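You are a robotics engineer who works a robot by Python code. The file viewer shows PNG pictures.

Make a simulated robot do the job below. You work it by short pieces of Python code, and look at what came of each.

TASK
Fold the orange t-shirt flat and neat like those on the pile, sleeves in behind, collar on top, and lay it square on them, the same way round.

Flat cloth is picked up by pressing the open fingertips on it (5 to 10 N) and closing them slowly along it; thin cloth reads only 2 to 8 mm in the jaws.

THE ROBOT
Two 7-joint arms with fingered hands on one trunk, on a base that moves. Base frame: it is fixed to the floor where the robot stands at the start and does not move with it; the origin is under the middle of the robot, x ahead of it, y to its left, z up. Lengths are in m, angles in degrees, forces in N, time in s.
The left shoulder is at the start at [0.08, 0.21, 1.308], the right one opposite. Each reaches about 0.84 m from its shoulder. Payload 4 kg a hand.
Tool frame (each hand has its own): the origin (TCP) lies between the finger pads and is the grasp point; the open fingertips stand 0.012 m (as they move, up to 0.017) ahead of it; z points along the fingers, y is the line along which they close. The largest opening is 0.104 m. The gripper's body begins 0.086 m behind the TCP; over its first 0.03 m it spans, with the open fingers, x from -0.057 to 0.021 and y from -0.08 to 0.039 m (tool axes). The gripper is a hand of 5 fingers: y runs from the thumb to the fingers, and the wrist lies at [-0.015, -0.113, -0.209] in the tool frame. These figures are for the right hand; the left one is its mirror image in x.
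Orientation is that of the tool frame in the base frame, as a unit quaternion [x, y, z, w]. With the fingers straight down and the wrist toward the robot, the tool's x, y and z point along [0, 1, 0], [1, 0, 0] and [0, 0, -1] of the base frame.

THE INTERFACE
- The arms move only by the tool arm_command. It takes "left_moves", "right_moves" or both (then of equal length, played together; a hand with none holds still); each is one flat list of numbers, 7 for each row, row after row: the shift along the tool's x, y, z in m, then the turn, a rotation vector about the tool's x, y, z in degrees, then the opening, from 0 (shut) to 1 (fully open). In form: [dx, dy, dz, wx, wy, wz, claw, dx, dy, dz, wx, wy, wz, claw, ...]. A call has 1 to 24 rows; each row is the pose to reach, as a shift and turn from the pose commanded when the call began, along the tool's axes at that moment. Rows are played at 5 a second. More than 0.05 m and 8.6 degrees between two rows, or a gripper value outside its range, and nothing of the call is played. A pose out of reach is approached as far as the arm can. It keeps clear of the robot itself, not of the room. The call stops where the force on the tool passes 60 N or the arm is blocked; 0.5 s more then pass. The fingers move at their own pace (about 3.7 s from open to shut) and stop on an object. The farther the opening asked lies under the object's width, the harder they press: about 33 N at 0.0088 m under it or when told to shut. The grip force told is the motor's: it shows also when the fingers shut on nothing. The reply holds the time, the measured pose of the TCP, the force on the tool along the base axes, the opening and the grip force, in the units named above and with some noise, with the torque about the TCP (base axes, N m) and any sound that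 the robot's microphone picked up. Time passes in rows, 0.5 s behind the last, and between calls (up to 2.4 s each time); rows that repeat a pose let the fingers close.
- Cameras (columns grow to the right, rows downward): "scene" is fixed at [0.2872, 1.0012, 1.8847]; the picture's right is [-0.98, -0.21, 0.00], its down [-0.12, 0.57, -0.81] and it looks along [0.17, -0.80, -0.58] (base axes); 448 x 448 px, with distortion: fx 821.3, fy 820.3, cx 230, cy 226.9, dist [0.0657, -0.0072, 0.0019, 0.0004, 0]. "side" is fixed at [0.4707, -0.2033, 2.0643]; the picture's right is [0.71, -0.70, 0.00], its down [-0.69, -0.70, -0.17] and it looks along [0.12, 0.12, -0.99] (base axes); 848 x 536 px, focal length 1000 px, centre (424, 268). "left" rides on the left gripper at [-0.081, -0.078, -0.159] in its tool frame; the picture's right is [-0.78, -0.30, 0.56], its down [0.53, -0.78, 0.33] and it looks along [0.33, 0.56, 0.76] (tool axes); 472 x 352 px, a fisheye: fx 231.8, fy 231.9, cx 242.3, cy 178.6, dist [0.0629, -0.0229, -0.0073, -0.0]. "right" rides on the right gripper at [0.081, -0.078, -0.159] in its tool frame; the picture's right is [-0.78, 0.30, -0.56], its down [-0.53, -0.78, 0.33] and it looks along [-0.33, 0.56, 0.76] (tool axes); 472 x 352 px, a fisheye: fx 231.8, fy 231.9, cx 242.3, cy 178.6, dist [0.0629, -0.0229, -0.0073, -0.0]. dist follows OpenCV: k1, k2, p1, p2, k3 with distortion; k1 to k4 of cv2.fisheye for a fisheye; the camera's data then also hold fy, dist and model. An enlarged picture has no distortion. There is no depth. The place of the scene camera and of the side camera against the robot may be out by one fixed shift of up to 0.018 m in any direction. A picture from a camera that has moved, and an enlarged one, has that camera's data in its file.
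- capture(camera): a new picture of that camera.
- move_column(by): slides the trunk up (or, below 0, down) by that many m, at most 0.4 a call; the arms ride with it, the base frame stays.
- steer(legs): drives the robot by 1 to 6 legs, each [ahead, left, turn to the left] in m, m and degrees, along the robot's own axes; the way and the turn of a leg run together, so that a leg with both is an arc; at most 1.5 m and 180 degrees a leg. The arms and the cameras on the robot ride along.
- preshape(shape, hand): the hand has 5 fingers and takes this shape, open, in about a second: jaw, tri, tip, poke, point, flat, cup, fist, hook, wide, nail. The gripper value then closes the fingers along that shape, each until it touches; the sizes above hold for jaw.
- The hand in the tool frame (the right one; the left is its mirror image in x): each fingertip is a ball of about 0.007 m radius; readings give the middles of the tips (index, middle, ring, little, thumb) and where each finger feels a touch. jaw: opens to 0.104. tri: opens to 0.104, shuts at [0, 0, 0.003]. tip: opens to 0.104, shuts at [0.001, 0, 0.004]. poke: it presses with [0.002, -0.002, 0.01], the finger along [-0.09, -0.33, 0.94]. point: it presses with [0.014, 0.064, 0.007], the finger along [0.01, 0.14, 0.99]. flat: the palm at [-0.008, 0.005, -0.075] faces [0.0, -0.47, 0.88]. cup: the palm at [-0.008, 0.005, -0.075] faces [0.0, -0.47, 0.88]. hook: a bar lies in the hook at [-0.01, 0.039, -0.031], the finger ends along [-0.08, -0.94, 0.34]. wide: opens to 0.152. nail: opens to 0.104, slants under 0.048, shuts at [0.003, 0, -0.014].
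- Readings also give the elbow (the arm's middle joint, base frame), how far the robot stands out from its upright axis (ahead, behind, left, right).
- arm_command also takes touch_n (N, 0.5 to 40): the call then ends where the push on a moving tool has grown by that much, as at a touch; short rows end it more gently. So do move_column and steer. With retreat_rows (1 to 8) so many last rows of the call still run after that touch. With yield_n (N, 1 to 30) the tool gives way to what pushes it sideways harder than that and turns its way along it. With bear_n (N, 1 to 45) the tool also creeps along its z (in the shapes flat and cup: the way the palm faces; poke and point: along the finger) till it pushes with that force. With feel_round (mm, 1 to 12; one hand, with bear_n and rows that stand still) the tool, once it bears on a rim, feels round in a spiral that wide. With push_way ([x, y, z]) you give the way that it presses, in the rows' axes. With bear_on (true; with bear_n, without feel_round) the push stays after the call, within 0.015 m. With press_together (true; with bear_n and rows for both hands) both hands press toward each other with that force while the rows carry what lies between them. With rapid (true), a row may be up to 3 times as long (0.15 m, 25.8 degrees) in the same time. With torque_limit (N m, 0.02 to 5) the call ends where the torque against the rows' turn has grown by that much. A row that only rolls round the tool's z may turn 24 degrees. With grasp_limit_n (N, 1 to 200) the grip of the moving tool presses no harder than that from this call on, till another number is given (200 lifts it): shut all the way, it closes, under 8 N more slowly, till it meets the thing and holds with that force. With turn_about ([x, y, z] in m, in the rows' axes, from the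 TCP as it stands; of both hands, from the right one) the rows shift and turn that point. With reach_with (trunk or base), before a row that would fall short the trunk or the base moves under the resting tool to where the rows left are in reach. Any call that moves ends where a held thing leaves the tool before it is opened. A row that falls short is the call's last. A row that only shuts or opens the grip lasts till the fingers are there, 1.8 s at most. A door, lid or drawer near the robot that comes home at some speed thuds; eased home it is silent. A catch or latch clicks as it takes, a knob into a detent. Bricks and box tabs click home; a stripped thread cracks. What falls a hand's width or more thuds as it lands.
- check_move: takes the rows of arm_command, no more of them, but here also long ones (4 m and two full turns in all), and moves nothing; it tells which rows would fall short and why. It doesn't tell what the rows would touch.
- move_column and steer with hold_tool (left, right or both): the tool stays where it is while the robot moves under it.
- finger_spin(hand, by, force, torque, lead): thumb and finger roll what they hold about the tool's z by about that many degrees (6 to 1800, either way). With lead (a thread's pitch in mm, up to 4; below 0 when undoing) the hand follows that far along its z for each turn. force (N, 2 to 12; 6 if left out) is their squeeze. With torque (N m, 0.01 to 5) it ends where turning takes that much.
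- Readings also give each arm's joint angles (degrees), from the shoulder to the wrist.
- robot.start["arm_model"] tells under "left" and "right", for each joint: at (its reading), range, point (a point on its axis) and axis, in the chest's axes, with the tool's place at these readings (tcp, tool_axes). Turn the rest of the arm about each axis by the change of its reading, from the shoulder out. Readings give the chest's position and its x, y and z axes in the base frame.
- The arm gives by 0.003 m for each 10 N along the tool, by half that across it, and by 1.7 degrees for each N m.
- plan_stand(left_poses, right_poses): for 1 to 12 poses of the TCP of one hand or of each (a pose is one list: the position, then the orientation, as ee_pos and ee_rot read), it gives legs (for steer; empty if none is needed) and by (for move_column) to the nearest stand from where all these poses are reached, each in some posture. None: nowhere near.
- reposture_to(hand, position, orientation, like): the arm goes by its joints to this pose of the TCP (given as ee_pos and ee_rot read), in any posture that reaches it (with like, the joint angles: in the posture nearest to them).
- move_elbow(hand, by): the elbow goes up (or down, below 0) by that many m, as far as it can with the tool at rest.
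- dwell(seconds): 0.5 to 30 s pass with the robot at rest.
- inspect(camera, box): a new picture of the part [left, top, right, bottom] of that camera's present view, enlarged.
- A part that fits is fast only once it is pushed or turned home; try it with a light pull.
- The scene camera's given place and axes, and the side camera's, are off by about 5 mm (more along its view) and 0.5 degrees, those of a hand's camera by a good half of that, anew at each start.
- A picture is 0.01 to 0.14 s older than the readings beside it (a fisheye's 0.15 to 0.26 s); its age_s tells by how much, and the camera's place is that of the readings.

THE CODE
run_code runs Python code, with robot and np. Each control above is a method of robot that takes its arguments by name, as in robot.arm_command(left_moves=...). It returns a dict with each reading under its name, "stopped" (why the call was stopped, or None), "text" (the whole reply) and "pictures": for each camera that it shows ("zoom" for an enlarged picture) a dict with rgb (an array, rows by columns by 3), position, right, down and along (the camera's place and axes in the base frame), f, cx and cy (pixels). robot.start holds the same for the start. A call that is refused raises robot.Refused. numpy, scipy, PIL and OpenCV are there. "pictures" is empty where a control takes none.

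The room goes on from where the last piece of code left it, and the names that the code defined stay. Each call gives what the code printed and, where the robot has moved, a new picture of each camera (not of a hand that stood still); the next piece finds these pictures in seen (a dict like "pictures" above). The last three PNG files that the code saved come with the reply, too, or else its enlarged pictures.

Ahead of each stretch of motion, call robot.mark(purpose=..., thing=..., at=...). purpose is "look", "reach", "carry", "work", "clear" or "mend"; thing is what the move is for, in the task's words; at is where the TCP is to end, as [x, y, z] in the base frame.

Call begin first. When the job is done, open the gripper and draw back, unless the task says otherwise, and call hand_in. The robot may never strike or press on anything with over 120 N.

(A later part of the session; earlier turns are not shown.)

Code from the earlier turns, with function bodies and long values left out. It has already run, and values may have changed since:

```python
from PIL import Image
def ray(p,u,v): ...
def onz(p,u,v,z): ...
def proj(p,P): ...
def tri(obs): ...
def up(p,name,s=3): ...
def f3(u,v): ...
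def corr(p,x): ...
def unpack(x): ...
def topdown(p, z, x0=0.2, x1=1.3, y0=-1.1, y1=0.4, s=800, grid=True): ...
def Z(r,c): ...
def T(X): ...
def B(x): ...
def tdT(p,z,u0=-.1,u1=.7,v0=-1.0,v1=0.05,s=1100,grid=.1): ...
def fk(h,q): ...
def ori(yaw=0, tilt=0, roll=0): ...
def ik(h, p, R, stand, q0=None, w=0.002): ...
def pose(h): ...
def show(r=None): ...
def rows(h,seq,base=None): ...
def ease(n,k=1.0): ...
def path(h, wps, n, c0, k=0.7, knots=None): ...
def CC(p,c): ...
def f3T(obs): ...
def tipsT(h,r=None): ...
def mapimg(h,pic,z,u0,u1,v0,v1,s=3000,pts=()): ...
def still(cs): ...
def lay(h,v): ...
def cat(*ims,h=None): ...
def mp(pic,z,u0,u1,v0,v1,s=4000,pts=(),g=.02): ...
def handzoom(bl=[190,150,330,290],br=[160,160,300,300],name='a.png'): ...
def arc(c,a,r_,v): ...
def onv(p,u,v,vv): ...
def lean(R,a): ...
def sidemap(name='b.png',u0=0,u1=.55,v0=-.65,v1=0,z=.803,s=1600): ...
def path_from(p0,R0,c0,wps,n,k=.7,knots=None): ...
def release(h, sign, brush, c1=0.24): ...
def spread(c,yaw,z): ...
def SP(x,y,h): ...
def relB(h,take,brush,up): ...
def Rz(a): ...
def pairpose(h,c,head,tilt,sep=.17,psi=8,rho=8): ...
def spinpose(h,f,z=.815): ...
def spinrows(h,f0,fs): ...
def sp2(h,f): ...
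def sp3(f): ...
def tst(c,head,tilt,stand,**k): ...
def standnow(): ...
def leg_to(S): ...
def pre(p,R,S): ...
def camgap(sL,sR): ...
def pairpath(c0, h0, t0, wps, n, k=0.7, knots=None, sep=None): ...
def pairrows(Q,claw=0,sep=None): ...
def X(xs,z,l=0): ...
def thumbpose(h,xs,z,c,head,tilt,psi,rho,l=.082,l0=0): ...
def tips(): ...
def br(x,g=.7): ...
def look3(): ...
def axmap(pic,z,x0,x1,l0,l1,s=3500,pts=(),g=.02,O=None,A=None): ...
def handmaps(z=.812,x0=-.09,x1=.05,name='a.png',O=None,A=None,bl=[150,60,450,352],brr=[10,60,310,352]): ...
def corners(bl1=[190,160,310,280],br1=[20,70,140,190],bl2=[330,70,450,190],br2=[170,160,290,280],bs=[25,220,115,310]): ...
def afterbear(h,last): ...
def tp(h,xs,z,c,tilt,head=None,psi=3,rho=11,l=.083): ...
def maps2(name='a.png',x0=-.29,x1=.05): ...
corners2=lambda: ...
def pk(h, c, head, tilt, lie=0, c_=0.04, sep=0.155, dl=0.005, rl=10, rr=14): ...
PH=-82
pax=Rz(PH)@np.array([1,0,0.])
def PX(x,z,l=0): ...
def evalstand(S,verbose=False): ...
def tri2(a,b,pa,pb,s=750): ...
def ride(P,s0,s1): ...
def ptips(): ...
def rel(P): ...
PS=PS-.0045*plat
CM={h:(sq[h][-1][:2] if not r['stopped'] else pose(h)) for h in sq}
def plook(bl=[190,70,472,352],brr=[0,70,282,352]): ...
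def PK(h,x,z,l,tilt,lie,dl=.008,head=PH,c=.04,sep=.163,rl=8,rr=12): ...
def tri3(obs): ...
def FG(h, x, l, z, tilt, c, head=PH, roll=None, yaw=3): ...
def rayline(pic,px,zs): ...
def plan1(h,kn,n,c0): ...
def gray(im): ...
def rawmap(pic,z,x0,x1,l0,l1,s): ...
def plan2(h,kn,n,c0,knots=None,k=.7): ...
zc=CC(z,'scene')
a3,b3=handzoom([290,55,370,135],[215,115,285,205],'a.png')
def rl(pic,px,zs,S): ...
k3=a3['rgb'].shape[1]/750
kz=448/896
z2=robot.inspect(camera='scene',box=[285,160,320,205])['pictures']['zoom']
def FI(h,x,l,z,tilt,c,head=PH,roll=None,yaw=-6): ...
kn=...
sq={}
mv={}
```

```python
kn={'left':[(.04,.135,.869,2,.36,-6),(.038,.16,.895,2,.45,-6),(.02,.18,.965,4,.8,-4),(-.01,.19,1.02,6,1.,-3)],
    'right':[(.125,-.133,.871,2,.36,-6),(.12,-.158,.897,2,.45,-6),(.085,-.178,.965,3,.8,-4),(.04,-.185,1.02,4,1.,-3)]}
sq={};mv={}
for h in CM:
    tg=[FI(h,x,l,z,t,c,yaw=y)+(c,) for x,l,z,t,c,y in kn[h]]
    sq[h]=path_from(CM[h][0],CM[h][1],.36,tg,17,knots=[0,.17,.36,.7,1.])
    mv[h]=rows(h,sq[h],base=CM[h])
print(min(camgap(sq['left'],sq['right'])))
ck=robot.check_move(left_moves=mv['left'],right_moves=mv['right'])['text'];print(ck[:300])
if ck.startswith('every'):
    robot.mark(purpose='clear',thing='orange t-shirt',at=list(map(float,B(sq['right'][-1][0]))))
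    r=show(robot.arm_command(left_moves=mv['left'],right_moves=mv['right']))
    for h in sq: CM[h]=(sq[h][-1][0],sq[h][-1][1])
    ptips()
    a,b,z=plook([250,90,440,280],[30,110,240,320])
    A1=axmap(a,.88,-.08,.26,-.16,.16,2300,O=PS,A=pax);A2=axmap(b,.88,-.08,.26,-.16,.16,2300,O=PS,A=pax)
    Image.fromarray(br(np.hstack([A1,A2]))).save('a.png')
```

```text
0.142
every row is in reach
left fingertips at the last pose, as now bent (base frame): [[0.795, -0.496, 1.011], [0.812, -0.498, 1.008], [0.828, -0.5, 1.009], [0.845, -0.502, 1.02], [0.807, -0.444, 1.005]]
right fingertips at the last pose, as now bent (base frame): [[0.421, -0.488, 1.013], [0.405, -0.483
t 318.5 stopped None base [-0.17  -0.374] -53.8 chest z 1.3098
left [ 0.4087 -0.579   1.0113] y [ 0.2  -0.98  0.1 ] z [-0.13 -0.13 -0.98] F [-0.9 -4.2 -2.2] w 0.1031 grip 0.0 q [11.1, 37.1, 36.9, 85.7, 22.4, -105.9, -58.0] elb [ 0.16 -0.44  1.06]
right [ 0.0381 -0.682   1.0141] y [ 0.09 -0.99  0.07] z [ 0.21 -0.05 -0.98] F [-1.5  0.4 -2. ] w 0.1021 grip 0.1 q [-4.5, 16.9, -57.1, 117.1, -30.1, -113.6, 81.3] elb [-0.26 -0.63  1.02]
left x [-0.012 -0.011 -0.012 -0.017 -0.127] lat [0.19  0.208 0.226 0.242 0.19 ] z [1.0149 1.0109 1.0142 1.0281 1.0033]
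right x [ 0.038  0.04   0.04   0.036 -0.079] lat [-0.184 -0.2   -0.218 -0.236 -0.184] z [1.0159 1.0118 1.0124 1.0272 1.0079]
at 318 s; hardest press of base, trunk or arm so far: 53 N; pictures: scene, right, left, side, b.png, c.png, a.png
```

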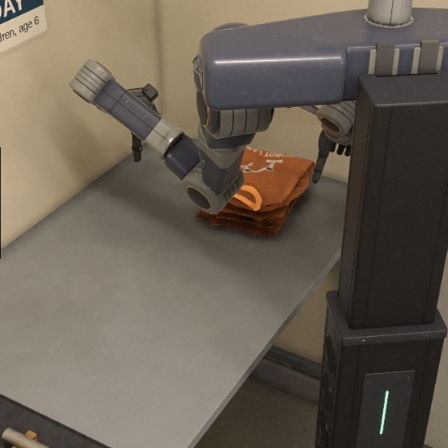

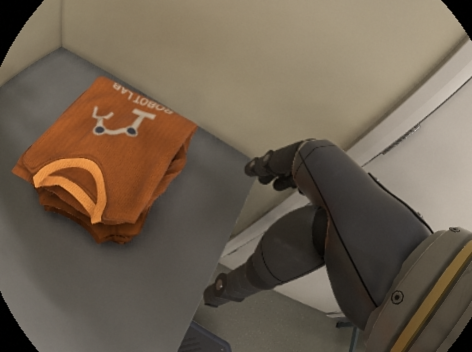

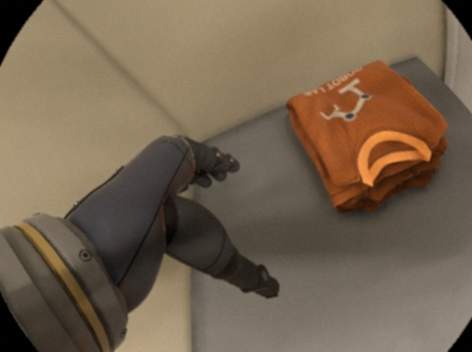

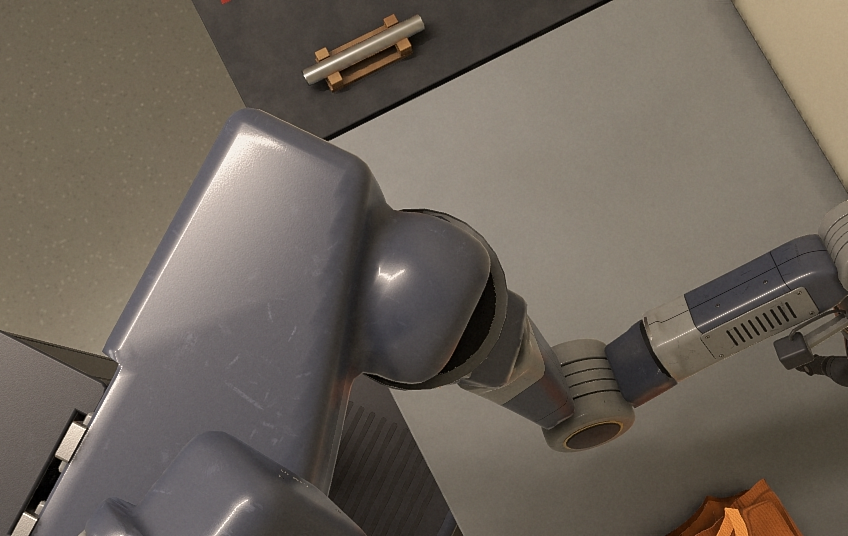

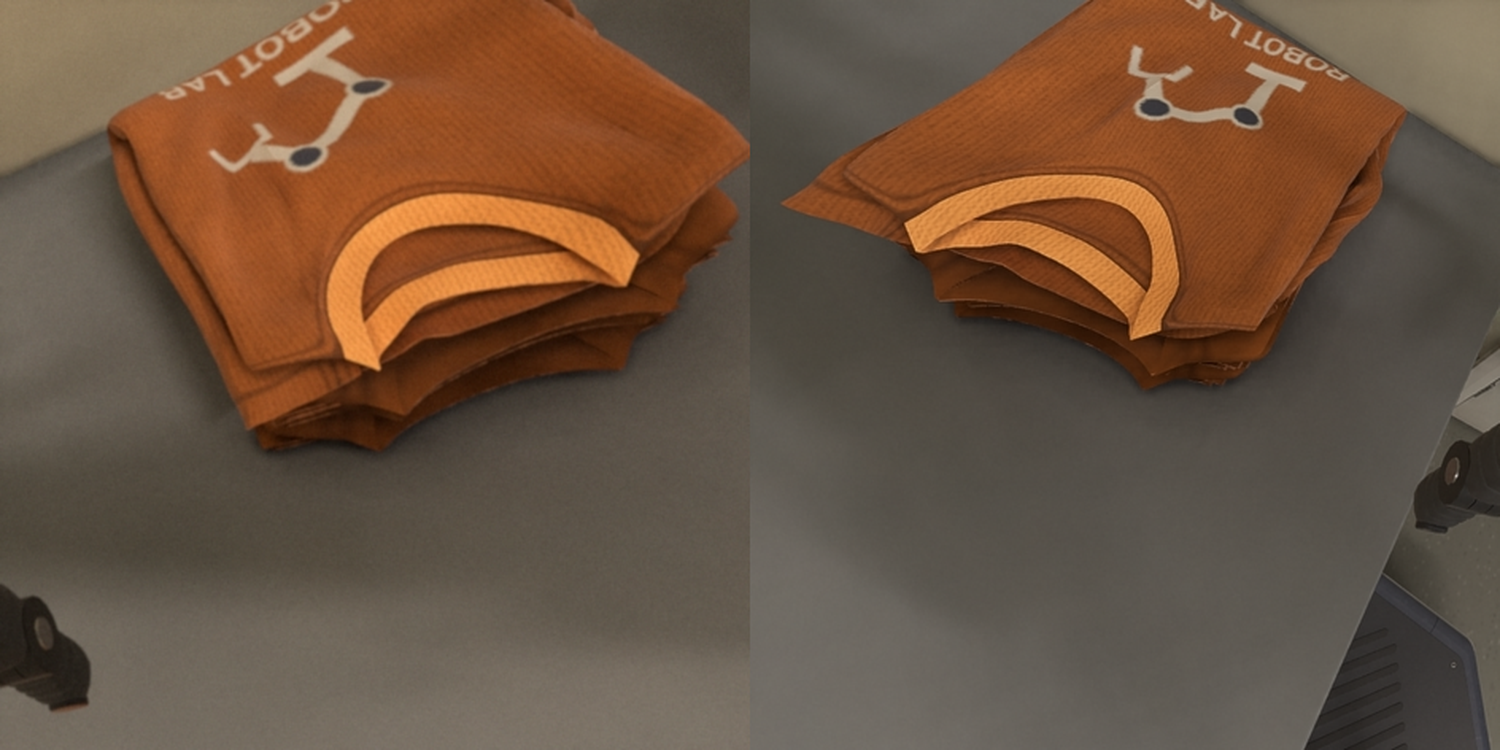

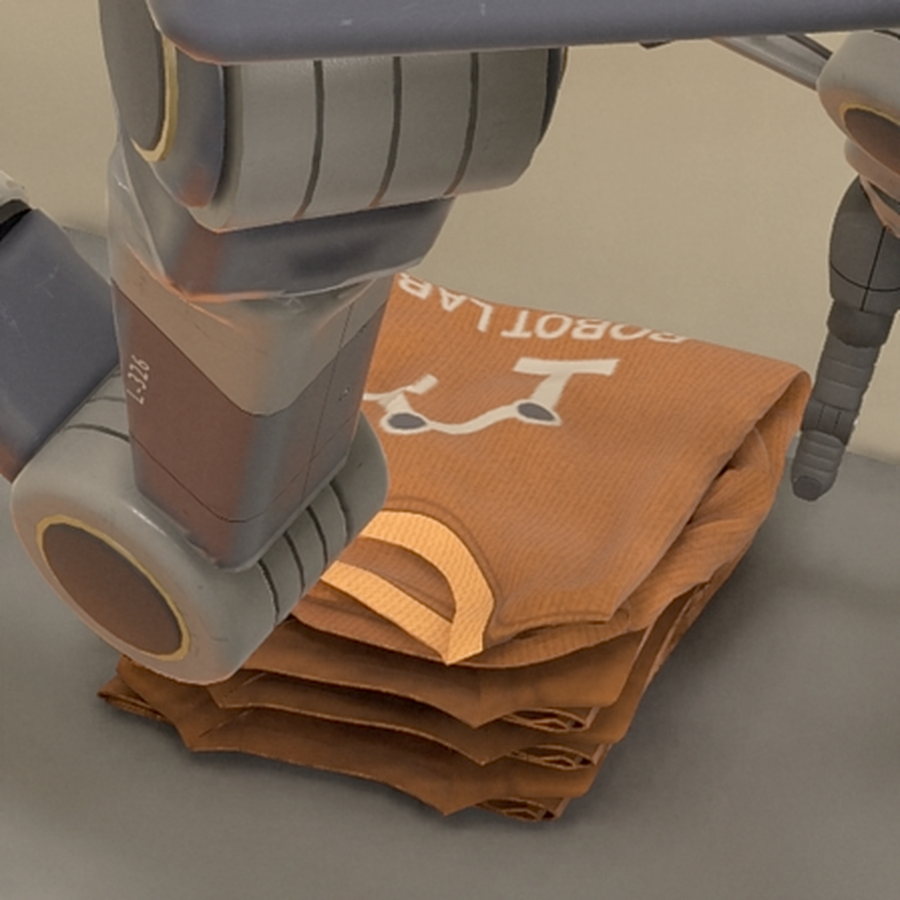

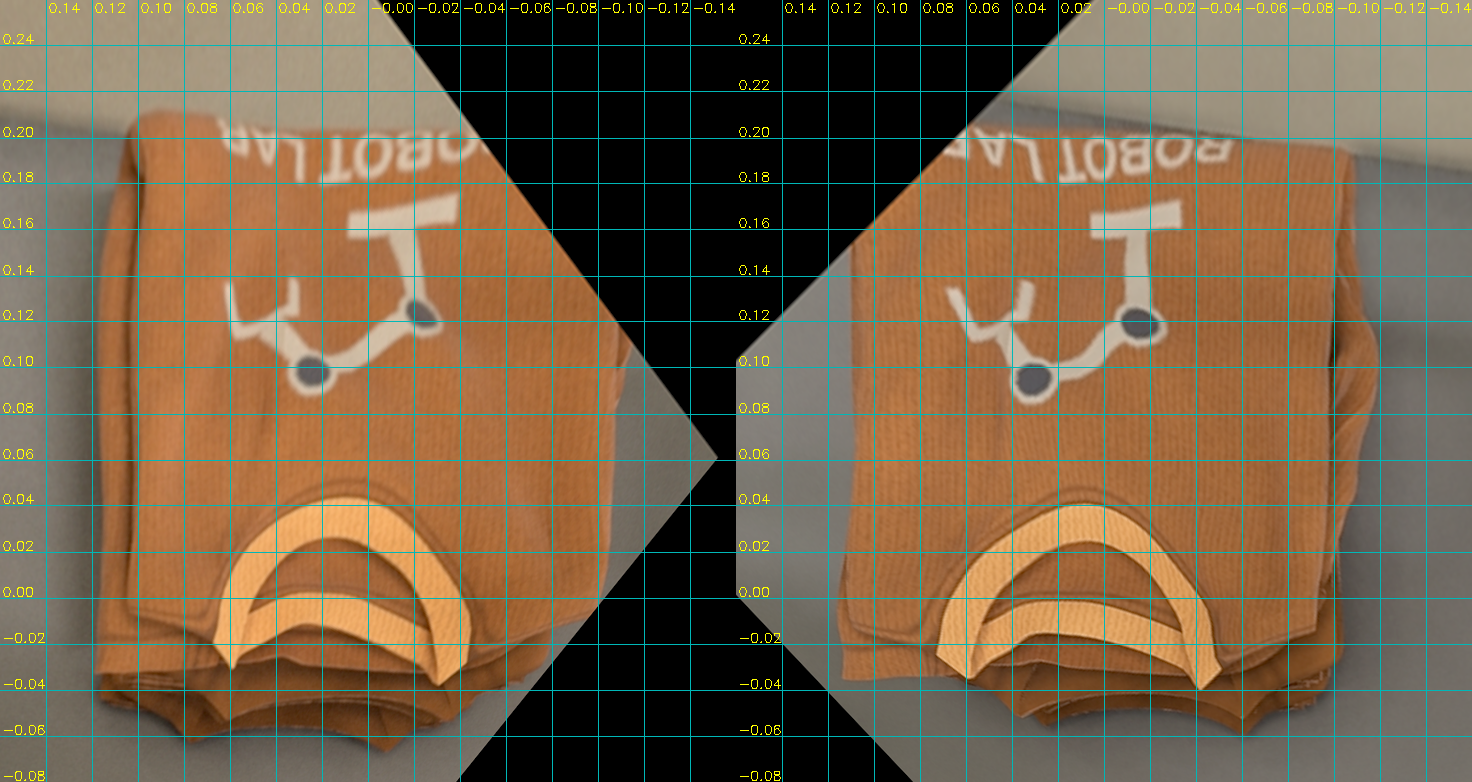

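```python
a2,b2=handzoom([275,45,460,230],[5,65,205,265],'a.png')
A1=axmap(a2,.88,-.08,.26,-.16,.16,2300,O=PS,A=pax);A2=axmap(b2,.88,-.08,.26,-.16,.16,2300,O=PS,A=pax)
Image.fromarray(br(np.hstack([A1,A2]))).save('b.png')
for nm,pa,pb in [('collar tipL',(378,371),(918,253)),('collar tipR',(627,287),(1132,339)),('shoulder L',(247,367),(845,172)),('hem L',(248,429),(782,204)),('dot1',(306,157),(1154,107)),('dot2',(368,87),(1247,117)),('pile tipL',(404,415),(936,299)),('pile tipR',(668,312),(1150,374))]:
    P,res=tri2(a,b,pa,pb);print(nm,rel(P),res)
s0=robot.start['pictures']['scene']['rgb'];s1=robot.capture(camera='scene')['pictures']['scene']['rgb']
Image.fromarray(np.hstack([s0,s1])).resize((1500,750),Image.LANCZOS).save('c.png')
```

```text
collar tipL [-0.033  0.059  0.879] [0.0021, 0.0021]
collar tipR [-0.035 -0.038  0.867] [0.0017, 0.0017]
shoulder L [-0.011  0.105  0.886] [0.0031, 0.0031]
hem L [-0.032  0.118  0.875] [0.0017, 0.0017]
dot1 [0.091 0.027 0.887] [0.0002, 0.0002]
dot2 [ 0.115 -0.019  0.887] [0.0006, 0.0006]
pile tipL [-0.044  0.055  0.851] [0.002, 0.002]
pile tipR [-0.045 -0.051  0.85 ] [0.0022, 0.0022]
at 318 s; hardest press of base, trunk or arm so far: 53 N; pictures: a.png, b.png, c.png
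```

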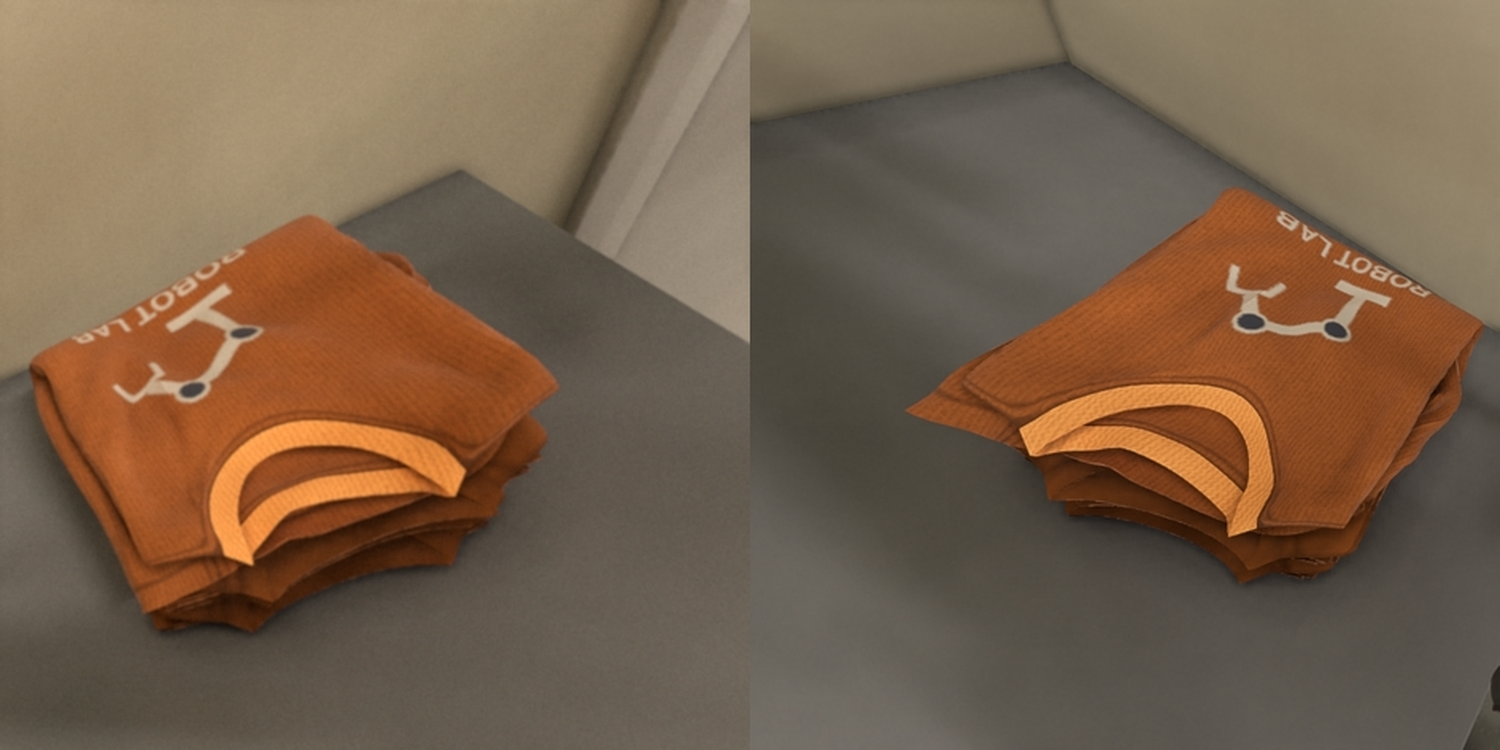

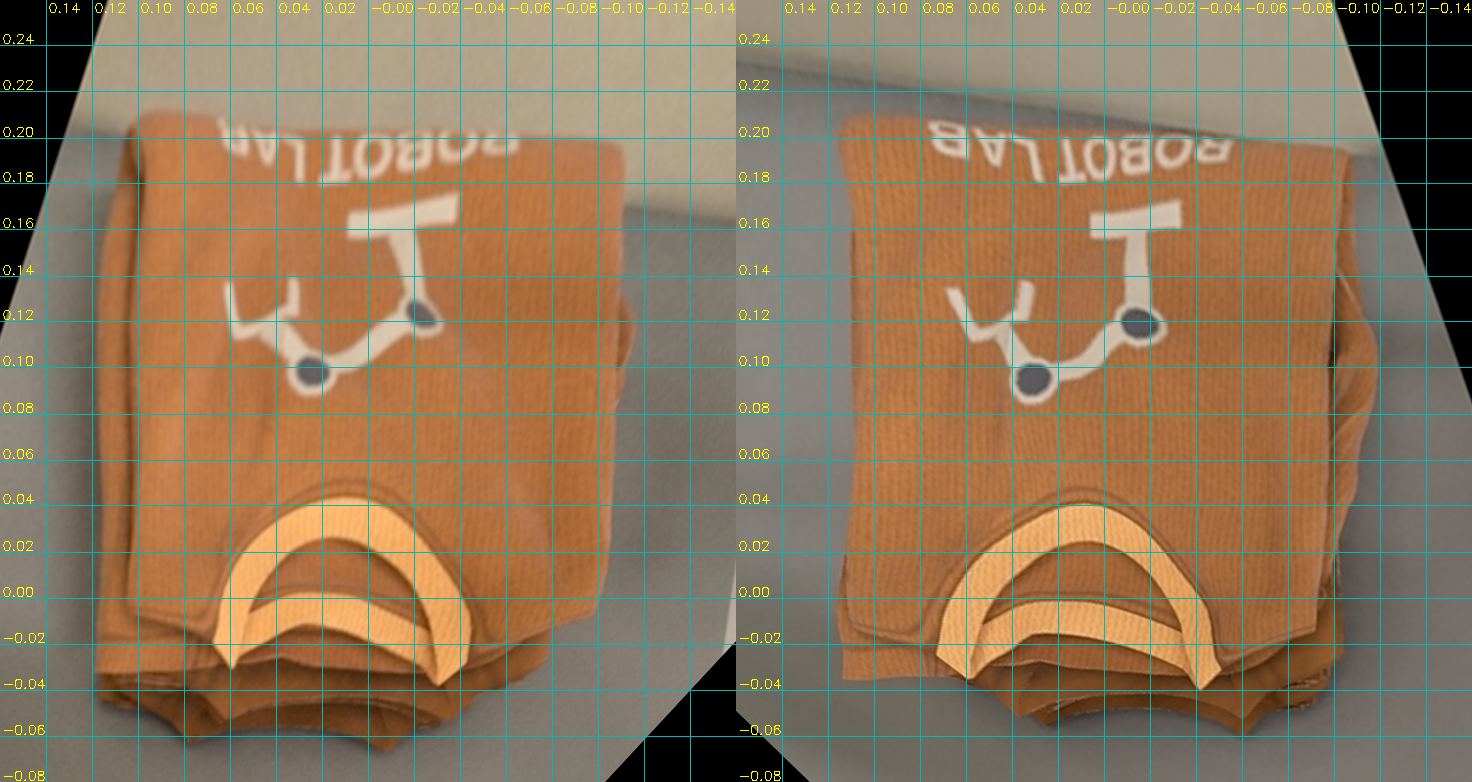

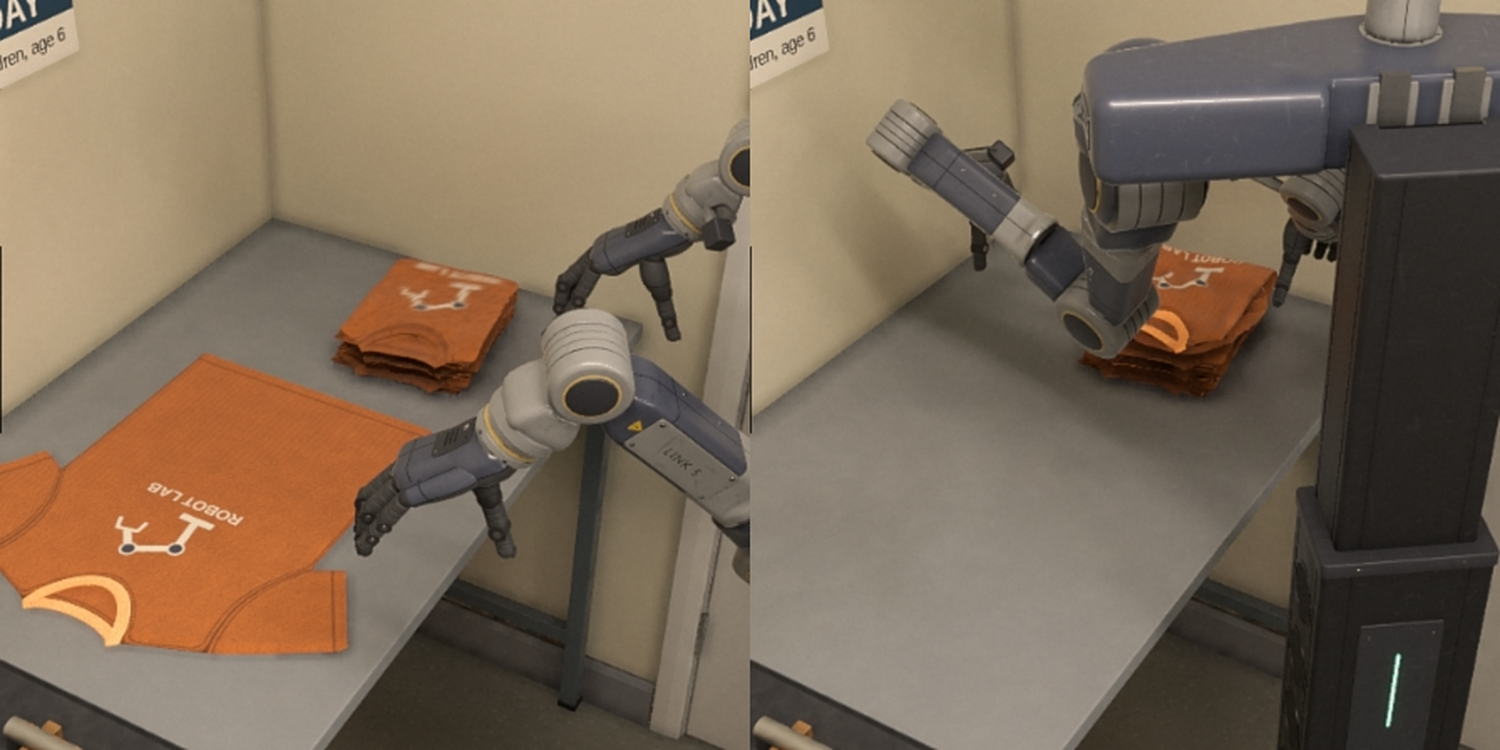

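Request:
hand_in()

```text
Handed in.
```

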